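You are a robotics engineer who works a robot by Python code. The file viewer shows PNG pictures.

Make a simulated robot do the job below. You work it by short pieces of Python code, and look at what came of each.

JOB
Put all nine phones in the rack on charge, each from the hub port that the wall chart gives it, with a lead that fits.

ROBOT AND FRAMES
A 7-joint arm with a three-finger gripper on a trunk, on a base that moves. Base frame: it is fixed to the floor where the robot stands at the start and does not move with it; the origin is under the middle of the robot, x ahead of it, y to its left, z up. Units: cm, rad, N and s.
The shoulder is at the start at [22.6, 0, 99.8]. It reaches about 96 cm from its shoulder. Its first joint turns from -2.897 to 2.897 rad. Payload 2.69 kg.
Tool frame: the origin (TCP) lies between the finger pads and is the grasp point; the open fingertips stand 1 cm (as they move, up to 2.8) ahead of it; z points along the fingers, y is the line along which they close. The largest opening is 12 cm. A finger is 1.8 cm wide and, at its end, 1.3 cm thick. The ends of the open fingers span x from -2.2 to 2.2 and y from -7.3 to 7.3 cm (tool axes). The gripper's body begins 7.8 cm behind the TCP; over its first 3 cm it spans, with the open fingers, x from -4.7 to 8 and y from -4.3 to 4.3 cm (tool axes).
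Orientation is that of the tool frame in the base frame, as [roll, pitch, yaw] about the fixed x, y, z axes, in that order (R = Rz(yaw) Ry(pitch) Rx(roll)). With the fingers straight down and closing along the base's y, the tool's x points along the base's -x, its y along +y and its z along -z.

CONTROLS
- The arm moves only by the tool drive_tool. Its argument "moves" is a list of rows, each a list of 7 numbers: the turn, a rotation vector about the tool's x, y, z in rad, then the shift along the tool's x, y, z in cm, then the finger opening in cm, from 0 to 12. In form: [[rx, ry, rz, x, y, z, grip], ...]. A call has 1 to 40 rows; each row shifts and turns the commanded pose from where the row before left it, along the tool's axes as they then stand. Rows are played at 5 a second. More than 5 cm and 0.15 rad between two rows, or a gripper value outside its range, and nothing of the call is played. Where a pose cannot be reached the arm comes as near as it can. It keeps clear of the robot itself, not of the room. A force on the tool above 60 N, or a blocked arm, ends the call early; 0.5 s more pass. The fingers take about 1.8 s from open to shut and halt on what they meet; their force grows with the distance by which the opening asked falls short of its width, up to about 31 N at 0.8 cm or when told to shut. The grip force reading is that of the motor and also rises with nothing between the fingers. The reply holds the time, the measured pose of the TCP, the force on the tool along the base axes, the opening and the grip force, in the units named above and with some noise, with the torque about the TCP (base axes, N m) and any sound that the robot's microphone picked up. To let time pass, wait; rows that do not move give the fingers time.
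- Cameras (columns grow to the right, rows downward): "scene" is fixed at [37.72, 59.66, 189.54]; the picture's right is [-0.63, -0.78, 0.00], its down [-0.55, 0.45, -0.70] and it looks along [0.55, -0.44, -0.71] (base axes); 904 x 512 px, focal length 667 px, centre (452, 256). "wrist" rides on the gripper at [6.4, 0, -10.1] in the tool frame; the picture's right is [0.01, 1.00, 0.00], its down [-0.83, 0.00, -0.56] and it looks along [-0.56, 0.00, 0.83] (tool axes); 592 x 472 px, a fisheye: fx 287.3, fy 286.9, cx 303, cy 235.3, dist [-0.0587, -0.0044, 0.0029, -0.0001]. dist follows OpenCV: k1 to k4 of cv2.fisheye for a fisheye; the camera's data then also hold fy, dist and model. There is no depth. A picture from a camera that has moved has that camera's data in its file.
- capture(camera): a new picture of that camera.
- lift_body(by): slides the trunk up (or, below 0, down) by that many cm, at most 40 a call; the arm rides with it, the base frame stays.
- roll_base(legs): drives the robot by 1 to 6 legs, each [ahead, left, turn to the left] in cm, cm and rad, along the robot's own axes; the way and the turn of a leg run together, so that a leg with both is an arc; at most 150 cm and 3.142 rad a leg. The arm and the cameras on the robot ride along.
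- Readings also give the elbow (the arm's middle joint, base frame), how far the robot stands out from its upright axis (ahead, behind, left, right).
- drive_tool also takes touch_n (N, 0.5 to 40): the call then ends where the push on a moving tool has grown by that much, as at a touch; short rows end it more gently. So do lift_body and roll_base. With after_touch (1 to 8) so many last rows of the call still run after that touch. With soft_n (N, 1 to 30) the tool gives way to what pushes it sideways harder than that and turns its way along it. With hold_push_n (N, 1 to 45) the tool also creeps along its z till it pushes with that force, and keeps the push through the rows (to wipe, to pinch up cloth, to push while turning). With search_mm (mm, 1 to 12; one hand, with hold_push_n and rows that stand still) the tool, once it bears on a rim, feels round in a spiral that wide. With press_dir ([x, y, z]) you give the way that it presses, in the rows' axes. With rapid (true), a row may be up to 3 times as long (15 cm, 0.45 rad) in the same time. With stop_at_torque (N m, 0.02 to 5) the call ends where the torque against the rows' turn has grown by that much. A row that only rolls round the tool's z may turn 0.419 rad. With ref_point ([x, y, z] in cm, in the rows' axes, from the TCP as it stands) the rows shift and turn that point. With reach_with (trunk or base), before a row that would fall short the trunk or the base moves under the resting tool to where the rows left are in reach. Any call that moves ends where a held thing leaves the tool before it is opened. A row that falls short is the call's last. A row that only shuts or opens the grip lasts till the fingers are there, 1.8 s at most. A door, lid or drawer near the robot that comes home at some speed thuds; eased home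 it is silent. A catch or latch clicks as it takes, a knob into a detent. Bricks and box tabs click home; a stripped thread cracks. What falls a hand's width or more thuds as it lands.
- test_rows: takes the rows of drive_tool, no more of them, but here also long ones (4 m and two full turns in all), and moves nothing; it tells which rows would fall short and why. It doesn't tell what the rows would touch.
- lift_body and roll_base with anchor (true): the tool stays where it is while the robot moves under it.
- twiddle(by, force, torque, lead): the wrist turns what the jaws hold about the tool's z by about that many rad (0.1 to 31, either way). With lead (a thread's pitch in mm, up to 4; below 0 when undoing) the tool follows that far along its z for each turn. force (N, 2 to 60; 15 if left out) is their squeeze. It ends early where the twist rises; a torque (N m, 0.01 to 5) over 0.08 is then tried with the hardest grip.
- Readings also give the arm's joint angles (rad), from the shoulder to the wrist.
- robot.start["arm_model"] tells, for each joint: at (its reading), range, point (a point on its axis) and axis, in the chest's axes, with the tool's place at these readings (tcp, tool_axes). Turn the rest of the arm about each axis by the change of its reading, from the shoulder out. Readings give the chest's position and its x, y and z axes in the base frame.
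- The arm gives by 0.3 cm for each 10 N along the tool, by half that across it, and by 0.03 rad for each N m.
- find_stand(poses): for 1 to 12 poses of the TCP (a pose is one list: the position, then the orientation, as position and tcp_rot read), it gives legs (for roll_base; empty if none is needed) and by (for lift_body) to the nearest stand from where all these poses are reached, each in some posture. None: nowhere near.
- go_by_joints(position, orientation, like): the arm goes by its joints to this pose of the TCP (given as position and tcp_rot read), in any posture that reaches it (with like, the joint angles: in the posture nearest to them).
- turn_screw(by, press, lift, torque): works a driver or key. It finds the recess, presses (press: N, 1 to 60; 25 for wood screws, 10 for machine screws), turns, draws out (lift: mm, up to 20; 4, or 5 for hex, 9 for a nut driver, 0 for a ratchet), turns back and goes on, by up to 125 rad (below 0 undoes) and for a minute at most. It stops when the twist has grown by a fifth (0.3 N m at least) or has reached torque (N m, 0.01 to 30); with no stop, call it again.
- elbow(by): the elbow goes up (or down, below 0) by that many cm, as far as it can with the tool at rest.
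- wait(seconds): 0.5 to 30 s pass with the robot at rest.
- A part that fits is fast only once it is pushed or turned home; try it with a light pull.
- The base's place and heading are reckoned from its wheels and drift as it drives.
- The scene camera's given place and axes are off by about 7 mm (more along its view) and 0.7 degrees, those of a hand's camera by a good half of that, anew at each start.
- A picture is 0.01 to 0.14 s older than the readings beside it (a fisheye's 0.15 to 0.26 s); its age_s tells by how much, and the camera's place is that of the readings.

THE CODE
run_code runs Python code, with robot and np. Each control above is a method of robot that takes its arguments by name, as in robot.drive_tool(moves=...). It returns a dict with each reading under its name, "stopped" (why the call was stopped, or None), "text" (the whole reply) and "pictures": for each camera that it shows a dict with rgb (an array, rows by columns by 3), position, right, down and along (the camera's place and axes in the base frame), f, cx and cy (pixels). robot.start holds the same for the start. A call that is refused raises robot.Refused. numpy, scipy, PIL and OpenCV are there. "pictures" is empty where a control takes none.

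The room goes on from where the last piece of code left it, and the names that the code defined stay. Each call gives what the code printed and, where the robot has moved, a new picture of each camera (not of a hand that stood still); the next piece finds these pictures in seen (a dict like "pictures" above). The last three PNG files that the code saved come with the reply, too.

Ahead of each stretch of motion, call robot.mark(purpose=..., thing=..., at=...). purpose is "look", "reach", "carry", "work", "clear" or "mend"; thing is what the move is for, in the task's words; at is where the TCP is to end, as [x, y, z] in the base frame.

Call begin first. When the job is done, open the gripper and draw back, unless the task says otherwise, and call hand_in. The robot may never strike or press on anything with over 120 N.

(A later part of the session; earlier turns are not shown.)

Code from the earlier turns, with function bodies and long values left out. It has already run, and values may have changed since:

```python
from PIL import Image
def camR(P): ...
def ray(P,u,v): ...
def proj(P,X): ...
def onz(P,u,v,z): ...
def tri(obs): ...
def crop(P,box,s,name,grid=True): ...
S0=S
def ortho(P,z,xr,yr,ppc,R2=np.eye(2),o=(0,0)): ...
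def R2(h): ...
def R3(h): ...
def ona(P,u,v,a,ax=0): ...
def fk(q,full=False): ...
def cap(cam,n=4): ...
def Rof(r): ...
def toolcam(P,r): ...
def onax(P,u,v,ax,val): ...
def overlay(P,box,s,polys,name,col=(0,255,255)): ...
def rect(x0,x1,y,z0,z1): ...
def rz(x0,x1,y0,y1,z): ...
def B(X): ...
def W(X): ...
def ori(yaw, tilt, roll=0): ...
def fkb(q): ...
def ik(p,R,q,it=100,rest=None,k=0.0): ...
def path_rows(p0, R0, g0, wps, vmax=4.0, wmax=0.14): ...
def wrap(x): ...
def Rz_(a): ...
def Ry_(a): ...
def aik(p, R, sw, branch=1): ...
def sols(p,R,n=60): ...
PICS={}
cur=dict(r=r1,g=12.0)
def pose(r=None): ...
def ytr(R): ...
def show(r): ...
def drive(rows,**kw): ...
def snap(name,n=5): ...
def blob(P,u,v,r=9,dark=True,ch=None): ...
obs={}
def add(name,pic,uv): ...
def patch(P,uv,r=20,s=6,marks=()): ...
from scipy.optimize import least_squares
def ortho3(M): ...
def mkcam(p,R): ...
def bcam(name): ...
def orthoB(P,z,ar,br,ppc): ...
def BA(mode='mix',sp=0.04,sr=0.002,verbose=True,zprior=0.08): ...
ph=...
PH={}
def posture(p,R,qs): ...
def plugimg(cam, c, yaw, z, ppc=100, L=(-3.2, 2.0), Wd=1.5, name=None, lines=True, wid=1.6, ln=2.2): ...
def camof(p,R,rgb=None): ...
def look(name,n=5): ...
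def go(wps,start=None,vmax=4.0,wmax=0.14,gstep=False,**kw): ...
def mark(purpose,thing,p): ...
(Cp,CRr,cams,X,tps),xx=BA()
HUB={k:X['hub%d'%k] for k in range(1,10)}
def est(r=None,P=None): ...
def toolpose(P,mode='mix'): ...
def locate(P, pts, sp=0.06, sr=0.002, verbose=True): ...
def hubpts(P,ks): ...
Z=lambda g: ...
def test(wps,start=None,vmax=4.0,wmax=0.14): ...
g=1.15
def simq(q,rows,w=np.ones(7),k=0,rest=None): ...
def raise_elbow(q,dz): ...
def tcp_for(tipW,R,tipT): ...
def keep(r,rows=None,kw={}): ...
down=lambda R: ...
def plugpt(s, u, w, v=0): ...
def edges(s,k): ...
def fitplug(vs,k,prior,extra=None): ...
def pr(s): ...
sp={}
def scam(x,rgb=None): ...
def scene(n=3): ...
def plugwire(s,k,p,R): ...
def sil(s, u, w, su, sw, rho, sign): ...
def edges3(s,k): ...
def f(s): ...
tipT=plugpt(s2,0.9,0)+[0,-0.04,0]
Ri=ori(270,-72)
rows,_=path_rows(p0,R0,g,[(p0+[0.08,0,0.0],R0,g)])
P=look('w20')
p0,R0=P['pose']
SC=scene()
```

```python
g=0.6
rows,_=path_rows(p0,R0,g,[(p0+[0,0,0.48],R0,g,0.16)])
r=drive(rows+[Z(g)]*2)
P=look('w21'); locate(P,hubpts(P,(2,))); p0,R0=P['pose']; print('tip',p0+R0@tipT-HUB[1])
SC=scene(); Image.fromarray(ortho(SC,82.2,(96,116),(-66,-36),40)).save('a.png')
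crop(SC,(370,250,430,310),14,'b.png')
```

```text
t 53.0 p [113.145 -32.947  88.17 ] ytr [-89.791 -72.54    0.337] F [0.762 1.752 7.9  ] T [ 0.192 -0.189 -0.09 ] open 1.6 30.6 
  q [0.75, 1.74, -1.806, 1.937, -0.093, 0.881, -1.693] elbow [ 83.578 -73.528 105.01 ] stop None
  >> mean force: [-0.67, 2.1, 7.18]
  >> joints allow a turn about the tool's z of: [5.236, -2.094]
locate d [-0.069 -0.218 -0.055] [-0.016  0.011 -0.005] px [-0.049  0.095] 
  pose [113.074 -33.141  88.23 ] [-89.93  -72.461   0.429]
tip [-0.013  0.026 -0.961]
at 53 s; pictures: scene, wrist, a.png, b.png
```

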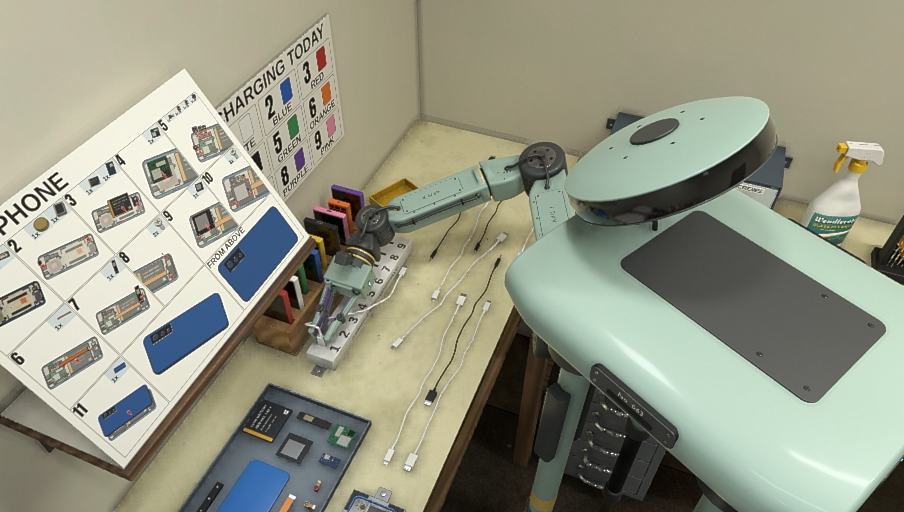

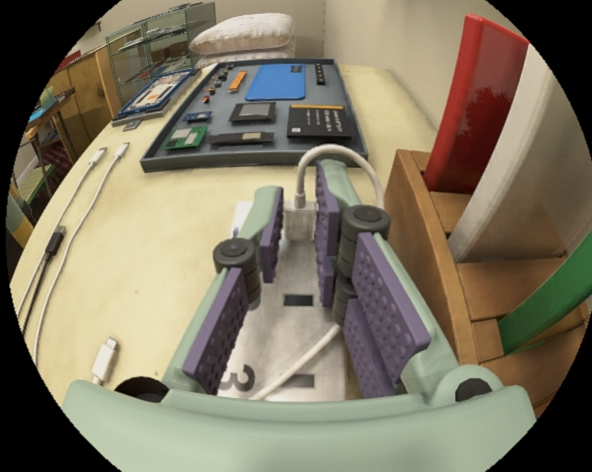

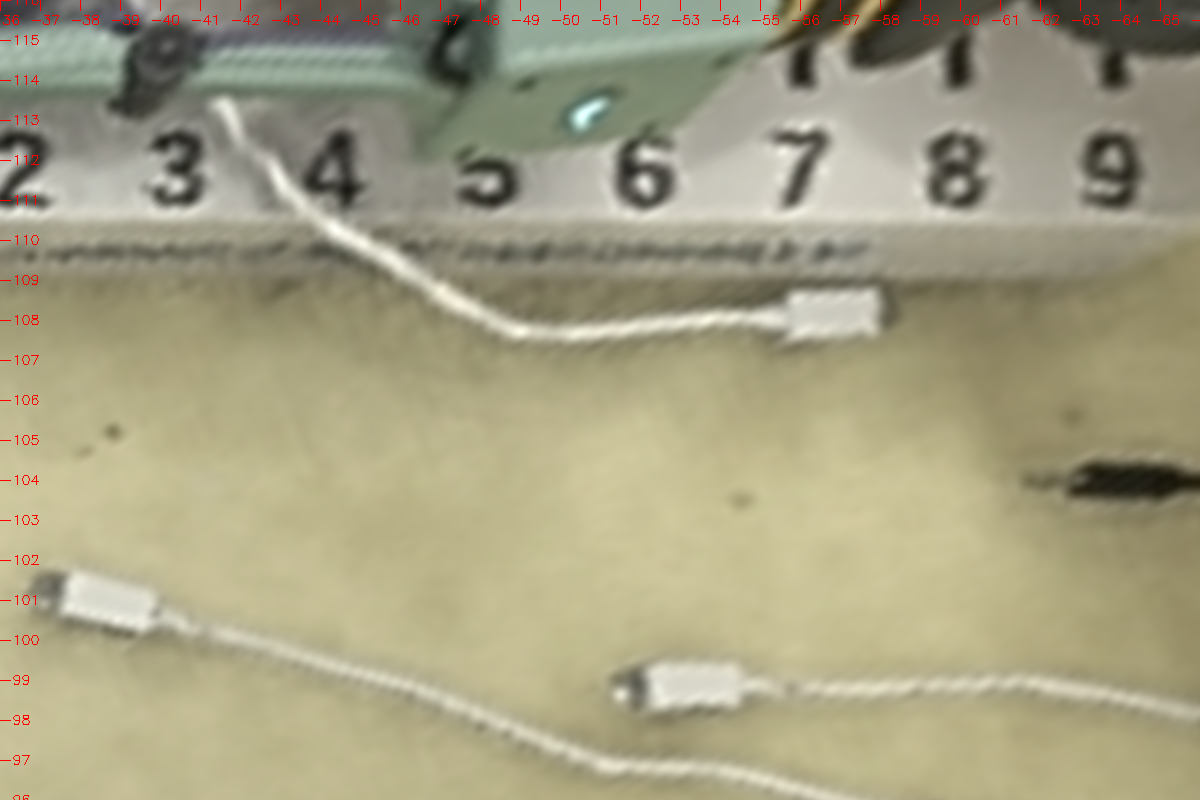

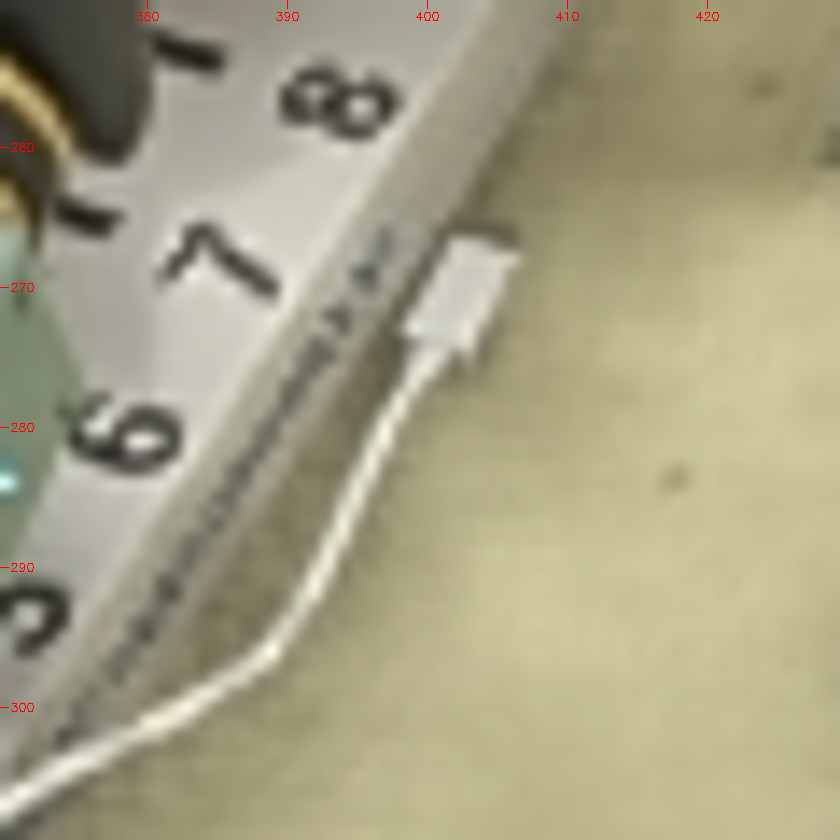

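```python
rows,_=path_rows(p0,R0,g,[(p0+[0,0,0.40],R0,g,0.14)])
r=drive(rows+[Z(g)]*2)
Fz=r['wrist_force'][2]
P=look('w22'); locate(P,hubpts(P,(2,))); p0,R0=P['pose']; print('tip',p0+R0@tipT-HUB[1])
if (p0+R0@tipT-HUB[1])[2]<-0.8:
    g=2.6
    mark('clear','first white lead, USB plug',p0+[0,-5,3])
    rows,_=path_rows(p0,R0,g,[(p0-4.0*R0[:,2]+[0,0,0.3],R0,g,2.0),((110,-44,96),ori(270,-45),g),((106,-52,94),ori(270,0),g)])
    r=drive([Z(g)]*2+rows+[Z(g)])
    P=look('w23'); SC=scene(); crop(SC,(290,230,430,380),7,'a.png')
    Image.fromarray(P['rgb'].astype(np.uint8)).resize((1184,944),Image.BICUBIC).save('b.png')
```

```text
t 54.1 p [113.162 -32.956  88.43 ] ytr [-89.928 -72.022   0.187] F [ 1.943  3.841 -2.4  ] T [ 0.055 -0.146 -0.07 ] open 1.6 30.5 
  q [0.752, 1.747, -1.805, 1.941, -0.094, 0.88, -1.684] elbow [ 83.115 -73.129 105.33 ] stop None
  >> mean force: [0.12, 3.92, -2.04]
  >> joints allow a turn about the tool's z of: [5.236, -2.094]
locate d [-0.078 -0.214 -0.053] [-0.016  0.013 -0.006] px [-0.054  0.095] 
  pose [113.081 -33.156  88.335] [-89.987 -72.02    0.182]
tip [-0.02  -0.019 -0.874]
t 58.2 p [106.239 -52.099  94.07 ] ytr [-90.21    0.115  -0.149] F [1.302 0.068 0.1  ] T [-0.006 -0.031 -0.01 ] open 2.59 0.0 
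  q [0.986, 2.149, -1.37, 2.077, -0.972, 1.452, -0.963] elbow [ 75.062 -69.939 119.94 ] stop None
  >> joints allow a turn about the tool's z of: [3.84, -2.269]
at 58 s; pictures: scene, wrist, a.png, b.png
```

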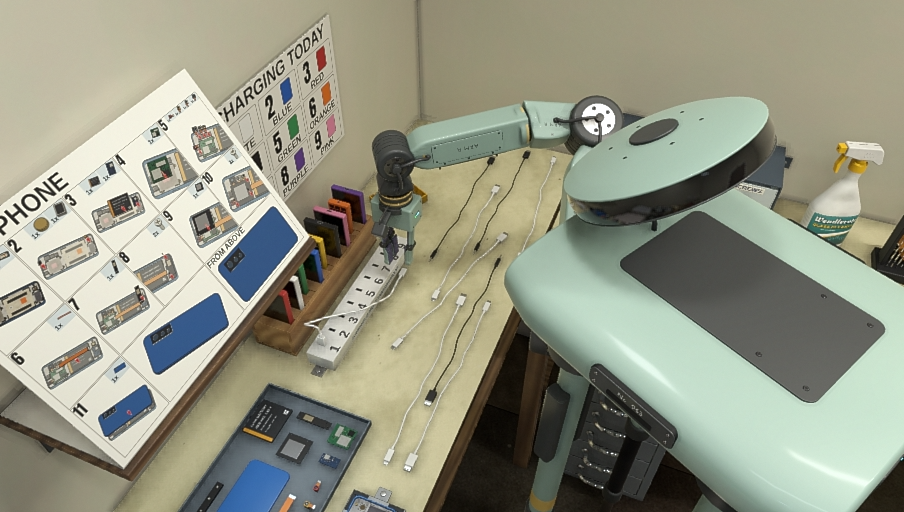

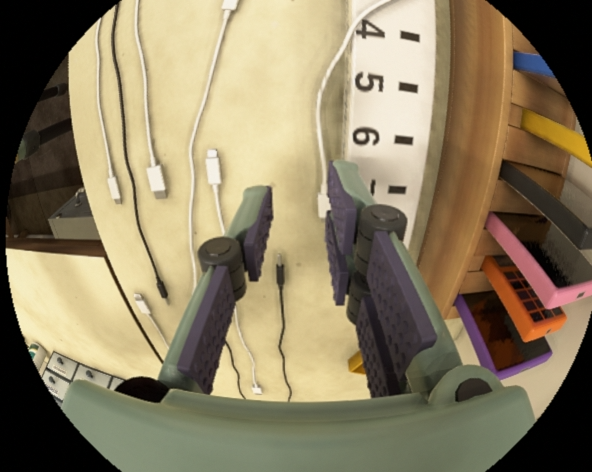

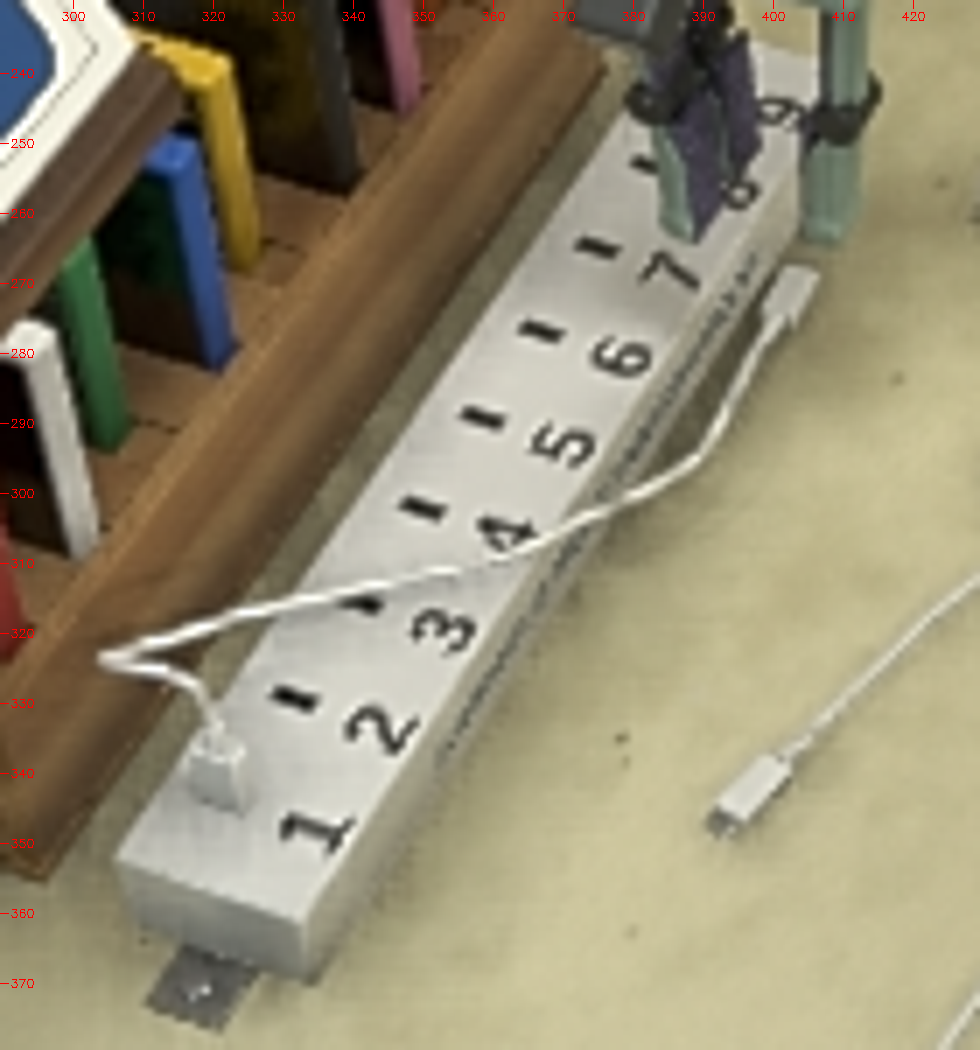

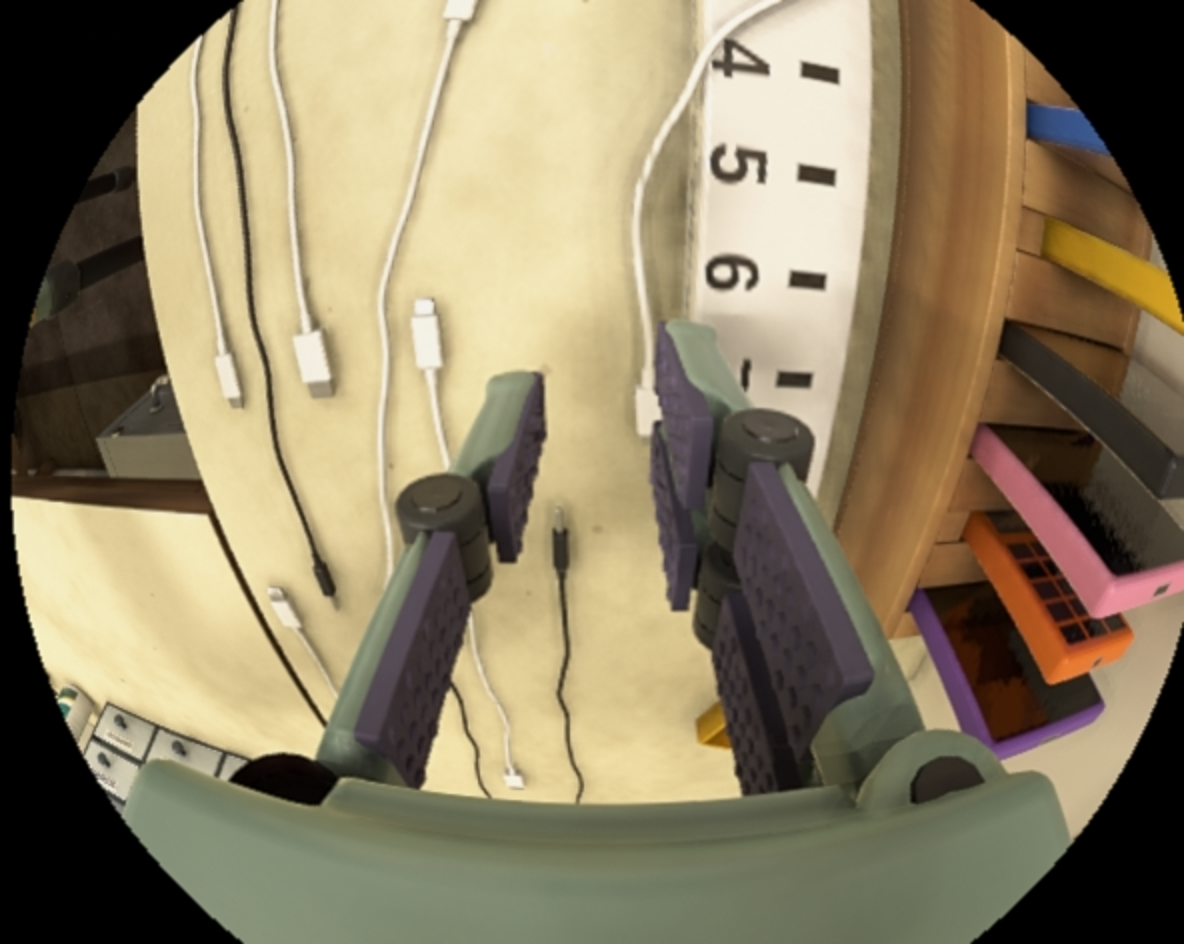

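```python
locate(P,hubpts(P,(4,5,6,7)))
Image.fromarray(np.hstack([plugimg(c,(108.1,-57.8),-88,82.45,wid=1.2,ln=2.3,L=(-5,2),Wd=2) for c in (P['cam'],SC)]+[plugimg(P['cam'],(98.85,-52),90,82.45,wid=1.2,ln=2.3,L=(-5,2),Wd=2)])).save('a.png')
for n in ('w12','w13','w14','w15','w16','w17','w18','w19','w20','w21'):
    Q=PICS[n]; print(n,Q['pose'][0]-est(Q['r'],Q)[0])
print('pink',onz(P['cam'],580.5,295.3,97.68),tri([(P['cam'],580.5,295.3),(cams['w4'],79,266.7)]))
print('orange',tri([(P['cam'],548.7,330.5),(cams['w4'],64.3,215.5)]))
crop(P,(480,250,592,380),8,'b.png')
crop(S0,(305,178,375,232),16,'c.png')
```

```text
locate d [-0.071  0.4   -0.051] [ 0.129  0.057 -0.033] px [ 0.22  -0.139  0.023  0.118 -0.239 -0.038 -0.085 -0.153] 
  pose [106.067 -51.645  94.073] [-90.26   -0.108  -0.159]
w12 [ 0. -0.  0.]
w13 [-0.075 -0.131 -0.099]
w14 [-0.017 -0.136 -0.068]
w15 [-0.042 -0.057 -0.12 ]
w16 [ 0.01  -0.105 -0.118]
w17 [ 0.007 -0.202 -0.038]
w18 [-0.036 -0.243 -0.053]
w19 [-0.067 -0.136 -0.044]
w20 [-0.066 -0.196 -0.056]
w21 [-0.069 -0.218 -0.055]
pink [122.744 -53.494  97.68 ] (array([122.593, -53.455,  97.66 ]), [array([-0.81 , -0.367]), array([-0.562,  0.744])])
orange (array([122.635, -57.253,  97.056]), [array([-0.933, -0.409]), array([-0.845,  0.913])])
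at 58 s; pictures: a.png, b.png, c.png
```

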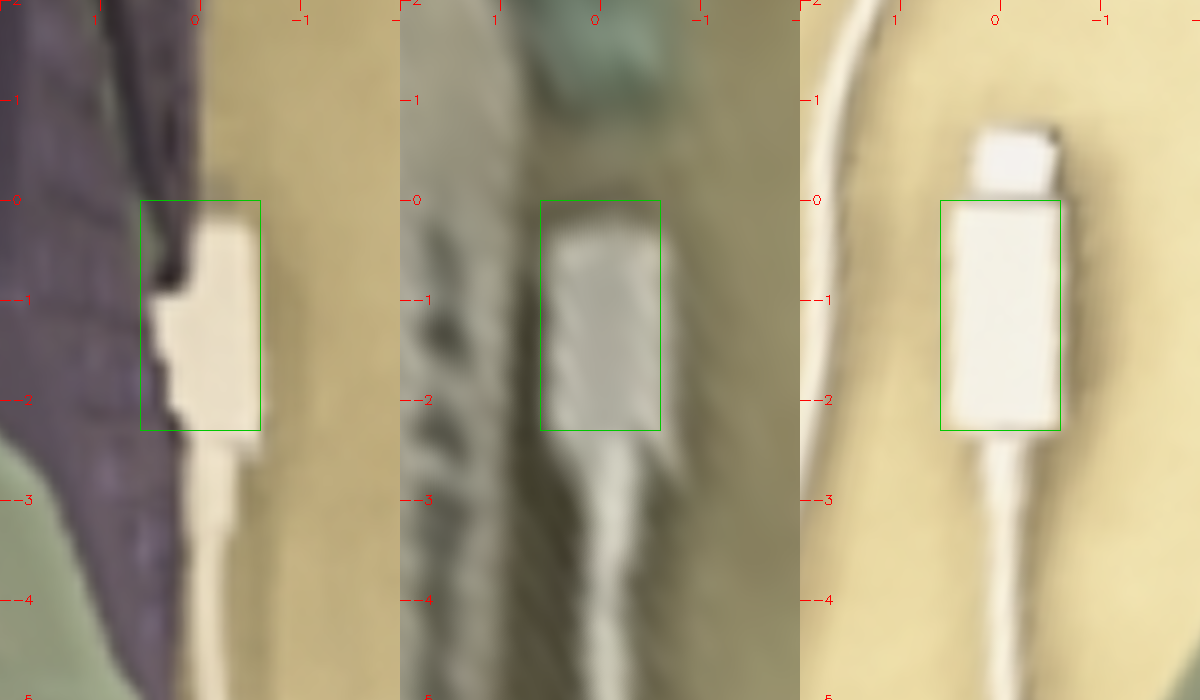

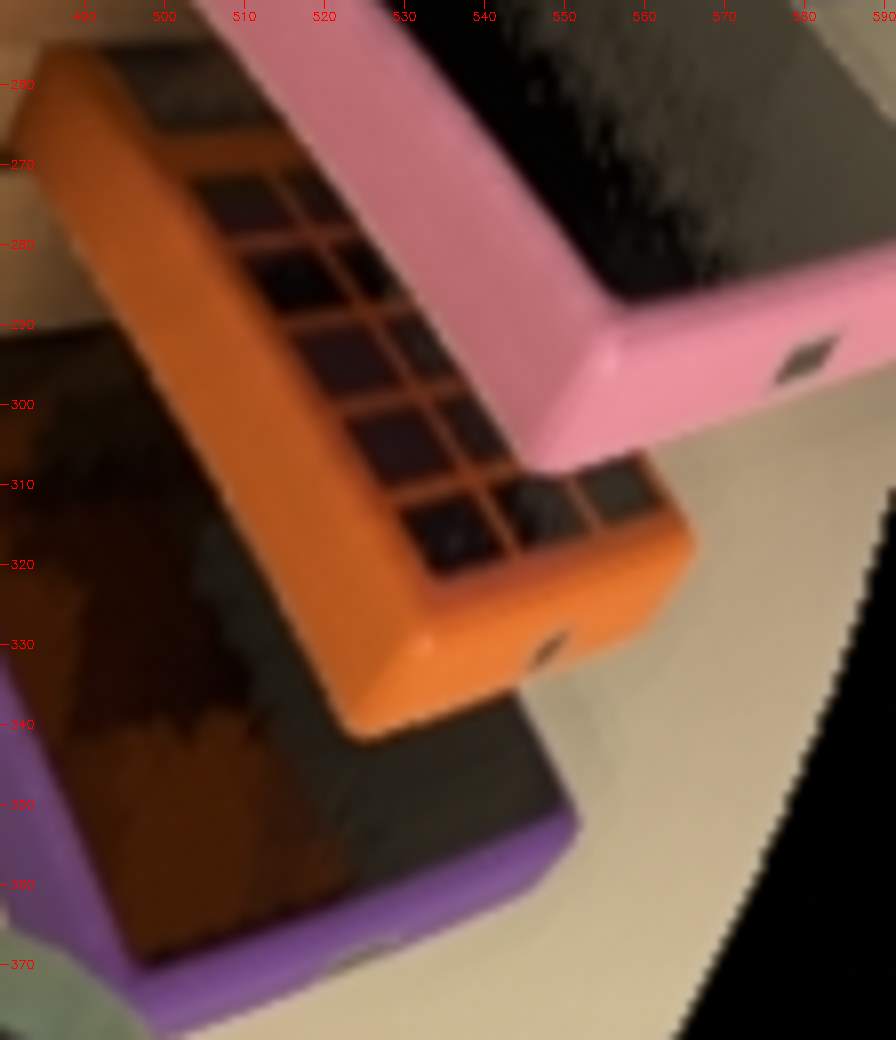

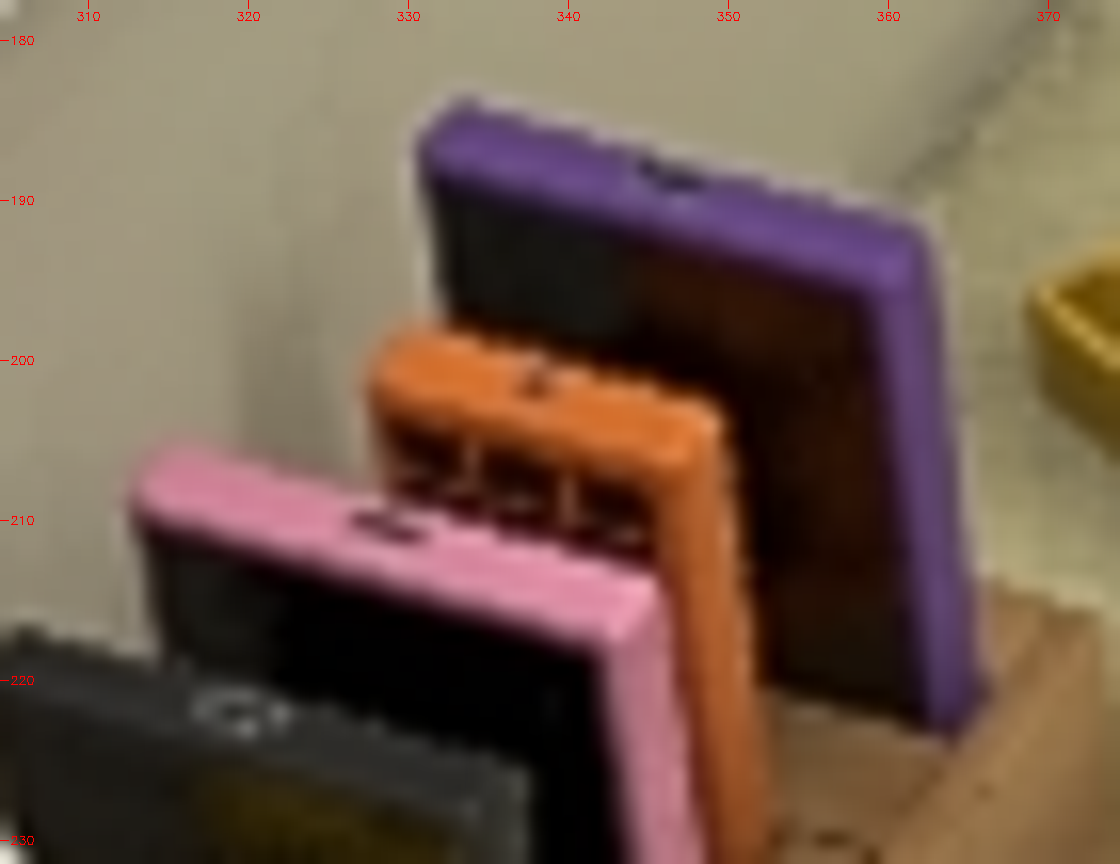

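```python
print(cur['r']['chest position'],cur['r']['robot x, y, heading'])
g=2.0; Rs=ori(270,0,8)
mark('reach','small plug of the first white lead',(106.3,-55.3,85.1))
p0,R0=est(); cur['g']=g
r=go([((106.0,-55.3,88.5),Rs,g,2.5),((106.2,-55.3,86.2),Rs,g,1.0),((106.3,-55.3,85.5),Rs,g,0.35),((106.3,-55.3,84.7),Rs,g,0.1)],touch_n=4)
P=look('w24'); locate(P,hubpts(P,(6,7))); p0,R0=P['pose']; print('pad edge',p0+R0@np.array([-1.3,g/2,2.77]))
crop(P,(230,130,400,300),6,'a.png')
```

```text
[70.34, -1.37, 99.77] [57.9, -0.98, 0.005]
t 64.0 p [106.23  -55.058  85.24 ] ytr [-89.817  -0.058   7.826] F [0.382 0.473 1.   ] T [-0.028 -0.03  -0.02 ] open 2.03 0.0 
  q [1.054, 1.838, -1.436, 2.241, -1.365, 1.401, -0.88] elbow [ 73.078 -75.09  109.7  ] stop stopped in row 15: the force on the tool changed by as much as was asked; the commanded pose now lies on the row's line, as far along as the tool got
  >> joints allow a turn about the tool's z of: [3.84, -2.094]
  >> stopped in row 15: the force on the tool changed by as much as was asked; the commanded pose now lies on the row's line, as far along as the tool got
locate d [-0.068  0.067 -0.088] [-0.01   0.032  0.035] px [-0.01  -0.023 -0.048 -0.04 ] 
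  pose [106.081 -54.934  85.174] [-89.752  -0.061   7.805]
pad edge [107.453 -56.225  82.564]
at 64 s; pictures: scene, wrist, a.png
```

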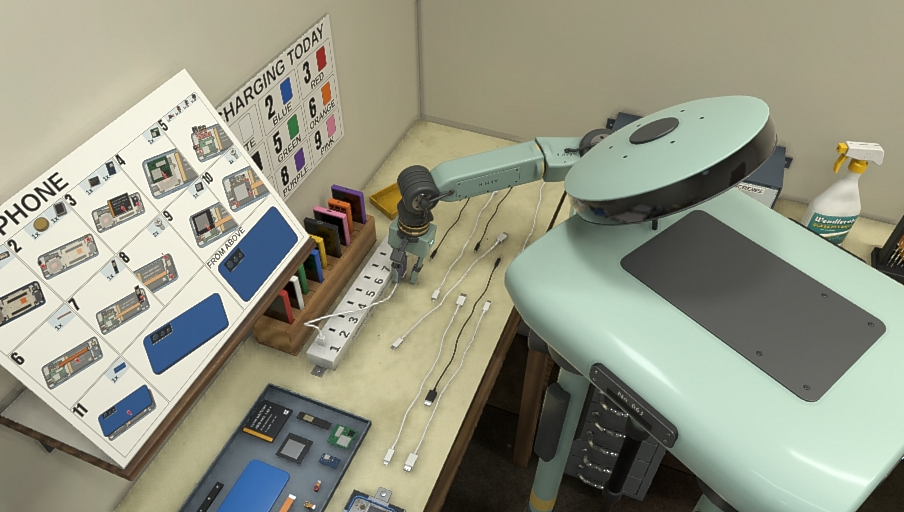

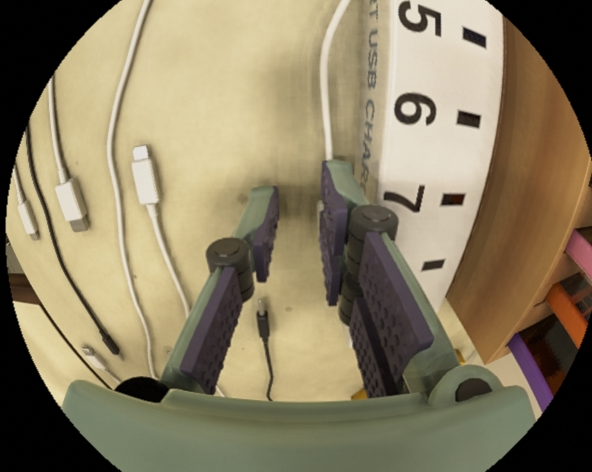

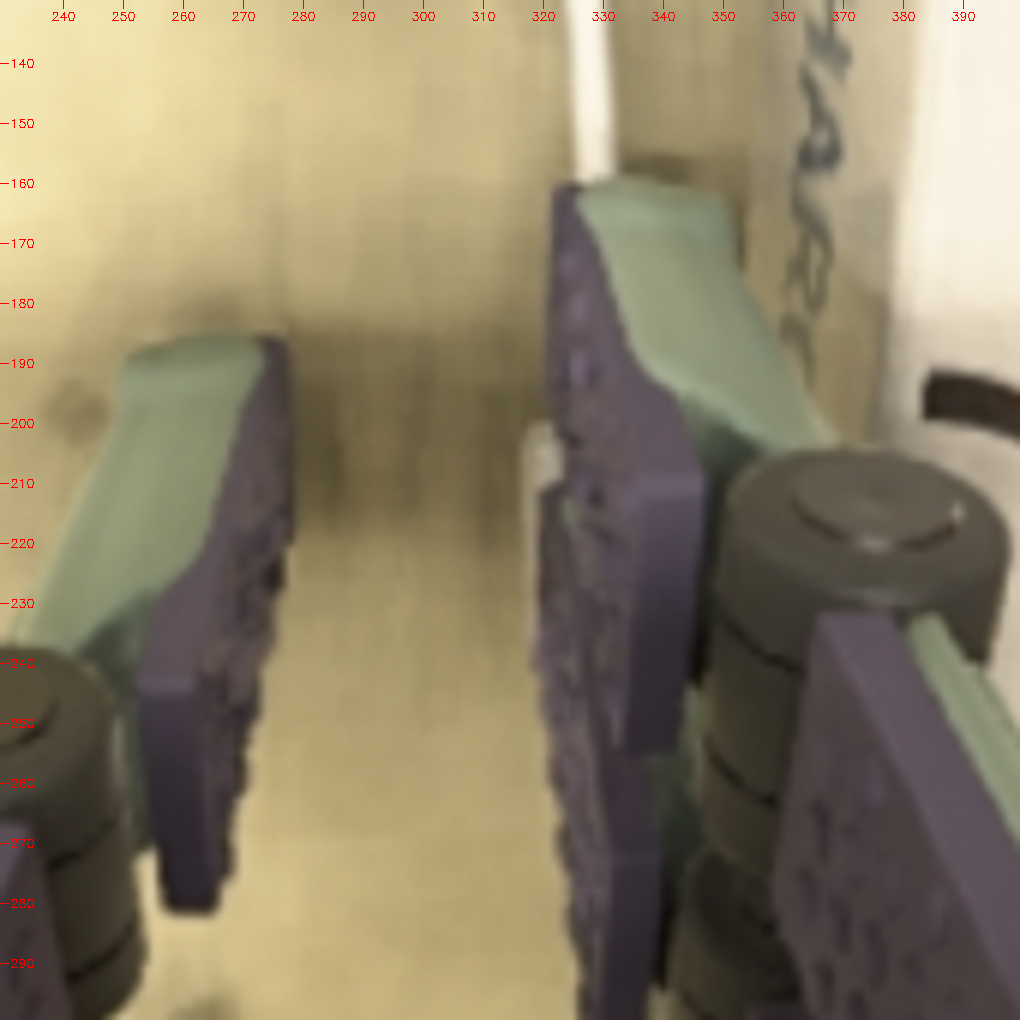

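```python
mark('work','slide the small plug away from the hub',p0+[-2.8,-0.3,0])
rows,_=path_rows(p0,R0,g,[(p0+[0.25,-0.3,0.1],R0,g)])
drive(rows+[Z(g)])
p1=p0+[0.25,-0.3,0]
rows,_=path_rows(p1,R0,g,[(p1+[-3.0,0,0],R0,g,0.4)])
drive([Z(g)]*3+rows,hold_push_n=3,press_dir=down(R0))
mark('reach','small plug of the first white lead',(105,-55.2,84.7))
p0,R0=est()
rows,_=path_rows(p0,R0,g,[(p0+[0,0,0.7],R0,g,0.7),((105.0,-55.2,86.3),ori(270,0),g,1.0)],wmax=0.07)
drive(rows+[Z(g)]*2)
P=look('w25'); locate(P,hubpts(P,(6,7))); p0,R0=P['pose']
plugimg(P['cam'],(105,-57.6),-90,82.45,wid=1.1,ln=2.35,L=(-5,2),Wd=2,name='a.png')
```

```text
t 64.4 p [106.508 -55.238  85.26 ] ytr [-89.817  -0.058   7.712] F [ 0.318  0.969 -0.1  ] T [ 0.036  0.003 -0.02 ] open 2.03 0.1 
  q [1.051, 1.838, -1.438, 2.225, -1.363, 1.405, -0.892] elbow [ 72.994 -75.238 109.85 ] stop None
  >> joints allow a turn about the tool's z of: [4.014, -2.094]
t 67.0 p [103.391 -55.405  85.08 ] ytr [-89.833  -0.175   7.941] F [-0.087  0.049  1.9  ] T [ 0.001 -0.058 -0.01 ] open 2.03 0.1 
  q [1.134, 1.831, -1.414, 2.313, -1.36, 1.401, -0.885] elbow [ 70.191 -75.421 109.56 ] stop None
  >> joints allow a turn about the tool's z of: [4.014, -2.094]
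t 68.3 p [105.041 -55.454  86.24 ] ytr [-89.752  -0.057   0.206] F [ 0.571 -0.208 -0.7  ] T [ 0.057 -0.021 -0.01 ] open 2.03 0.0 
  q [1.011, 1.874, -1.44, 2.168, -1.248, 1.503, -0.916] elbow [ 74.734 -74.499 111.23 ] stop None
  >> mean force: [0.14, -0.21, 0.25]
  >> joints allow a turn about the tool's z of: [4.014, -2.094]
locate d [ 0.008  0.174 -0.052] [0.006 0.024 0.045] px [ 0.016  0.025 -0.004 -0.12 ] 
  pose [105.046 -55.17   86.211] [-89.819  -0.07    0.16 ]
at 68 s; pictures: scene, wrist, a.png
```

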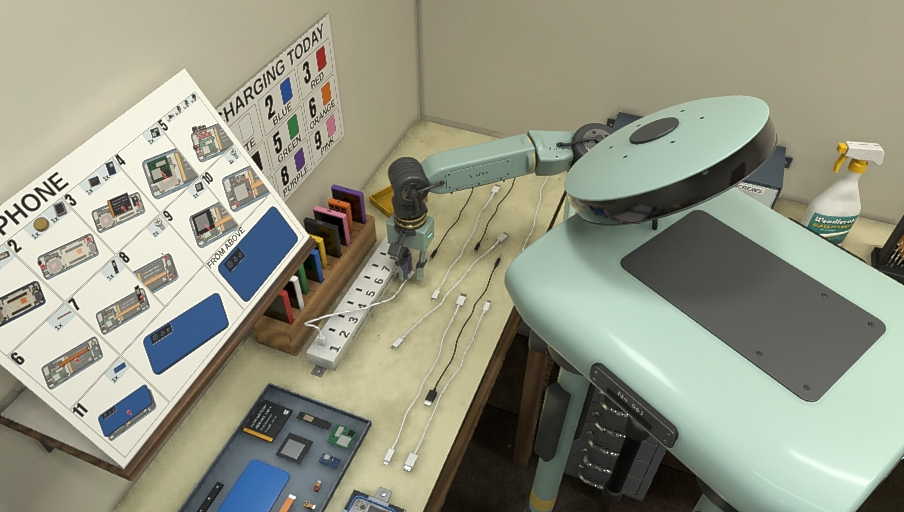

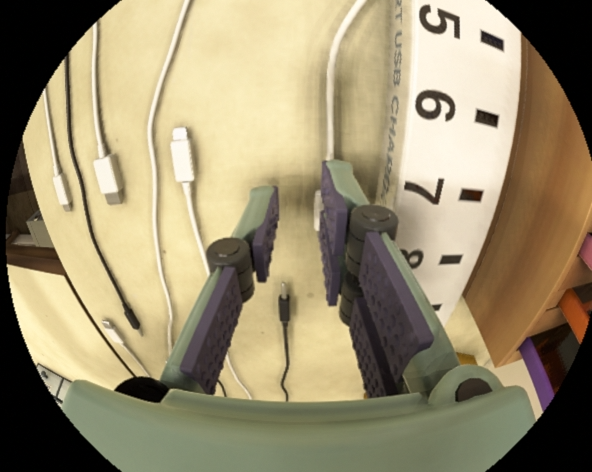

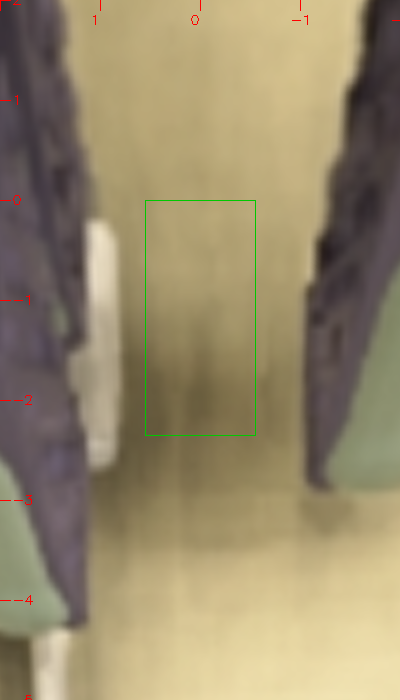

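```python
use={'w7':(7,8,9),'w9':(7,8,9),'w10':(5,6,7,8,9),'w11':(1,2,3,4,5,6),'w13':(1,2),'w14':(1,2,3),'w17':(2,3),'w18':(2,3),'w23':(4,5,6,7),'w24':(5,6,7,8),'w25':(5,6,7,8)}
for n,ks in use.items():
    Q=PICS[n]
    if n in('w17','w18'): ks=(2,)
    pts=hubpts(Q,ks); 
    for k,(Xw,uv,s_) in zip(ks,pts): add('hub%d'%k,n,uv)
for n in ('w7','w9'): add('speck3',n,blob(PICS[n],*proj(PICS[n]['cam'],X['speck3']),9))
for n,uv in (('w16',(328.5,380)),('w17',(143.5,303)),('w18',(141.5,297.5))): add('speck1',n,blob(PICS[n],*uv,6))
add('hub2','w16',hubpts(PICS['w16'],(2,))[0][1]);add('hub3','w16',hubpts(PICS['w16'],(3,))[0][1]);add('hub1','w16',hubpts(PICS['w16'],(1,))[0][1])
import time; t0=time.time()
(Cp2,CRr2,cams2,X2,tps2),xx2=BA(sp=0.08,sr=0.0015,zprior=0.2); print(time.time()-t0,sorted(cams2))
print({k:v for k,v in X2.items() if not k.startswith('hub')})
```

```text
mix [68659.4, 66.8, 4.9, 58.8] [188, 82, 12, 102] cam [ 6.35   0.128 -9.686] [-0.001 -0.002 -0.003] hub [113.102 -30.825  85.448  -0.006  -3.789  -0.   ] fing [0.825 2.333 2.621 2.614 4.613 0.162 0.877 1.284]
[[ 0.057 -0.057  0.028  0.    -0.     0.   ]
 [ 0.005 -0.023 -0.025 -0.001  0.    -0.002]
 [-0.024 -0.016  0.048  0.    -0.    -0.001]
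 [-0.044 -0.015  0.033 -0.    -0.     0.   ]
 [ 0.026 -0.018  0.059 -0.    -0.     0.001]
 [ 0.032  0.025  0.071 -0.002  0.001 -0.001]
 [ 0.029  0.019 -0.091  0.    -0.001  0.002]
 [-0.017 -0.019 -0.129  0.    -0.001  0.002]
 [ 0.038  0.009  0.02  -0.001 -0.     0.001]
 [-0.049  0.362 -0.024  0.002  0.    -0.002]
 [-0.024  0.032 -0.038  0.     0.    -0.   ]
 [ 0.038  0.137 -0.01   0.     0.     0.   ]
 [-0.013 -0.011 -0.02  -0.     0.001 -0.001]
 [ 0.01  -0.066 -0.044  0.001  0.    -0.001]
 [ 0.02  -0.064  0.2    0.001  0.     0.   ]
 [-0.052 -0.015 -0.036 -0.001 -0.     0.002]
 [-0.033 -0.046  0.003 -0.     0.     0.001]]
49.5938458442688 ['w1', 'w10', 'w11', 'w13', 'w14', 'w16', 'w17', 'w18', 'w2', 'w23', 'w24', 'w25', 'w3', 'w4', 'w5', 'w7', 'w9']
{'speck1': array([105.34 , -39.087,  82.216]), 'speck1b': array([104.904, -38.364,  81.976]), 'speck2': array([103.676, -54.885,  81.848]), 'tab1': array([111.   , -25.783,  82.228]), 'tab2': array([113.483, -25.851,  82.05 ]), 'bar2': array([104.01 , -64.133,  82.385]), 'bar7': array([ 89.822, -67.175,  82.412]), 'A7': array([ 89.901, -29.658,  82.465]), 'speck3': array([105.845, -63.168,  81.978])}
at 68 s; pictures: none, as the robot has not moved
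```

```python
for n,d in list(obs.items()):
    if n in X2:
        for p,uv in list(d.items()):
            e=proj(cams2[p],X2[n])-uv
            if np.linalg.norm(e)>1.2: print(n,p,e)
obs['speck1'].pop('w16',None); obs['speck1'].pop('w17',None); obs['speck1'].pop('w18',None)
(Cp,CRr,cams,X,tps),xx=BA(sp=0.08,sr=0.0015,zprior=0.2)
print({k:v for k,v in X.items() if not k.startswith('hub')})
HUB={k:X['hub%d'%k] for k in range(1,10)}; TCAM=mkcam(Cp,CRr); ZTIP=xx[15]
for n,(a,b,s_) in ph.items():
    x,e=tri([(cams['w2'],*a),(cams['w4'],*b)]); PH[n]=x; print(n,x,e)
PH['purple']=onz(cams['w4'],43.7,166.7,PH['pink'][2]); print(PH['purple'])
for k in range(1,10): sp['hub%d'%k]=(HUB[k],sp['hub%d'%k][1])
for n in ('speck1','bar2','A7','bar7'): sp[n]=(X[n],sp[n][1])
for n,uv in dict(pink=(328.9,210.4),orange=(338,201.3),purple=(346.4,188.5),black=(319.4,222)).items(): sp[n]=(PH[n],np.array(uv))
f=lambda x:np.r_[np.concatenate([(proj(scam(x),Xw)-uv)/(0.1 if n.startswith('hub') else 0.3) for n,(Xw,uv) in sp.items()]),x[:3]/1.0,x[3:]/0.015]
s=least_squares(f,np.zeros(6),loss='soft_l1'); SX=s.x; print(SX)
for n,(Xw,uv) in sp.items(): print(n,proj(scam(SX),Xw)-uv,end=';')
P=PICS['w25']; P['cam']=camof(*est(P['r'],P),P['rgb']); locate(P,hubpts(P,(5,6,7,8)),sp=0.1)
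SC=scene()
Image.fromarray(np.hstack([plugimg(c,(106.35,-57.45),-90,82.62,wid=1.1,ln=2.35,L=(-5,2),Wd=2) for c in (P['cam'],SC)])).save('a.png')
```

```text
hub5 w10 [-4.365 -2.431]
speck1 w4 [0.445 1.187]
speck1 w5 [0.641 1.574]
speck1 w16 [-2.148 -1.122]
speck1 w17 [21.697 87.459]
speck1 w18 [23.117 90.62 ]
mix [1131.5, 67.3, 4.8, 46.7] [182, 82, 12, 102] cam [ 6.347  0.134 -9.686] [-0.    -0.001 -0.002] hub [113.103 -30.811  85.431  -0.006  -3.791  -0.001] fing [0.831 2.341 2.629 2.622 4.616 0.162 0.877 1.284]
[[ 0.066 -0.037  0.023  0.    -0.     0.001]
 [ 0.001 -0.017 -0.035 -0.001  0.    -0.001]
 [-0.025 -0.013  0.046  0.    -0.    -0.   ]
 [-0.046 -0.011  0.024 -0.    -0.     0.   ]
 [ 0.023 -0.013  0.049 -0.    -0.     0.001]
 [ 0.049  0.025  0.034 -0.001 -0.     0.001]
 [ 0.038 -0.018 -0.009 -0.    -0.     0.   ]
 [-0.01  -0.062 -0.027 -0.     0.    -0.   ]
 [ 0.036  0.018  0.019 -0.001 -0.     0.001]
 [-0.048  0.365 -0.031  0.002  0.    -0.001]
 [-0.026  0.037 -0.051 -0.     0.     0.   ]
 [ 0.037  0.142 -0.022  0.     0.     0.001]
 [-0.026 -0.005 -0.033 -0.     0.    -0.001]
 [ 0.001 -0.061 -0.05   0.001 -0.    -0.001]
 [ 0.02  -0.052  0.177  0.    -0.     0.   ]
 [-0.053 -0.012 -0.05  -0.001 -0.     0.002]
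 [-0.035 -0.043 -0.011 -0.     0.     0.001]]
{'speck1': array([105.409, -39.064,  81.952]), 'speck1b': array([104.906, -38.355,  81.951]), 'speck2': array([103.676, -54.883,  81.821]), 'tab1': array([111.004, -25.766,  82.21 ]), 'tab2': array([113.488, -25.835,  82.031]), 'bar2': array([104.01 , -64.135,  82.357]), 'bar7': array([ 89.813, -67.177,  82.379]), 'A7': array([ 89.898, -29.637,  82.456]), 'speck3': array([105.843, -63.168,  81.953])}
green [122.544 -38.399  97.256] [array([-0.182, -0.062]), array([-0.147,  0.141])]
blue [122.618 -42.185  97.829] [array([0.013, 0.005]), array([ 0.012, -0.012])]
yellow [122.551 -46.     97.271] [array([-0.032, -0.012]), array([-0.039,  0.034])]
black [122.439 -49.799  97.834] [array([0.29 , 0.124]), array([ 0.423, -0.355])]
pink [122.526 -53.529  97.849] [array([-0.003, -0.001]), array([-0.005,  0.004])]
orange [122.571 -57.313  97.222] [array([-0.003, -0.001]), array([-0.006,  0.004])]
[122.537 -61.128  97.849]
[-0.667 -0.536 -0.699 -0.003  0.007  0.001]
hub1 [ 0.076 -0.001];hub2 [-0.076 -0.026];hub3 [-0.005 -0.013];hub4 [-0.068 -0.019];hub5 [-0.001  0.009];hub6 [ 0.033 -0.011];hub7 [ 0.039 -0.02 ];hub8 [0.022 0.021];hub9 [-0.018  0.002];pink [-0.114  0.065];orange [-0.156  0.267];speck1 [-0.098  0.189];bar2 [ 0.038 -0.083];A7 [0.185 0.266];bar7 [-0.159 -0.036];purple [-0.084  0.004];black [ 0.667 -0.006];locate d [ 0.037  0.142 -0.022] [0.004 0.003 0.036] px [ 0.042 -0.058 -0.067  0.08  -0.012 -0.064  0.064  0.001] 
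  pose [105.075 -55.202  86.241] [-89.828  -0.069   0.181]
at 68 s; pictures: a.png
```

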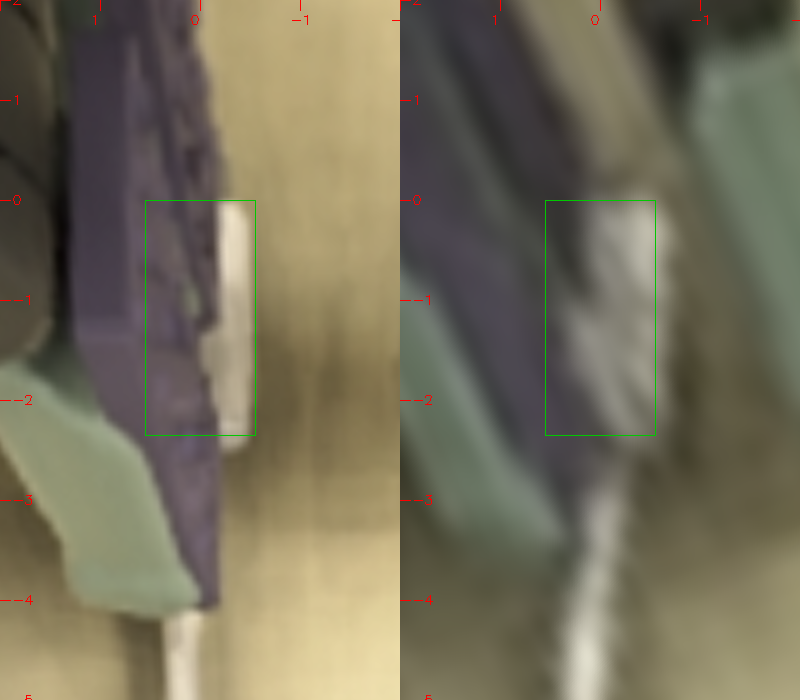

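```python
ZT=81.97
g=1.68; cur['g']=g
Rg=ori(270,2,2); pg=np.array([106.28,-54.82,84.78])
mark('reach','small plug of the first white lead',pg)
r=go([(pg+[0,0,1.3],Rg,g,1.3),(pg+[0,0,1.1],Rg,g,0.2),(pg+[0,0,0.25],Rg,g,0.3),(pg+[0,0,-0.4],Rg,g,0.08)],start=P['pose'],touch_n=4)
P=look('w26'); locate(P,hubpts(P,(5,6,7,8)),sp=0.1); p0,R0=P['pose']
crop(P,(250,160,350,290),7,'a.png')
plugimg(P['cam'],(106.35,-57.45),-90,82.6,wid=1.1,ln=2.35,L=(-5,2),Wd=2,name='b.png')
```

```text
t 71.6 p [106.407 -54.745  84.81 ] ytr [-89.796   2.237   1.809] F [ 0.212 -0.235  0.3  ] T [ 0.021 -0.023 -0.01 ] open 1.66 0.0 
  q [0.969, 1.878, -1.482, 2.18, -1.318, 1.468, -0.869] elbow [ 75.822 -74.667 111.03 ] stop stopped in row 12: the force on the tool changed by as much as was asked; the commanded pose now lies on the row's line, as far along as the tool got
  >> joints allow a turn about the tool's z of: [3.84, -2.094]
  >> stopped in row 12: the force on the tool changed by as much as was asked; the commanded pose now lies on the row's line, as far along as the tool got
locate d [0.034 0.056 0.026] [-0.021 -0.004  0.078] px [ 0.025 -0.067 -0.089  0.04  -0.079  0.028  0.204 -0.005] 
  pose [106.29  -54.684  84.836] [-89.723   2.245   1.818]
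at 72 s; pictures: scene, wrist, a.png, b.png
```

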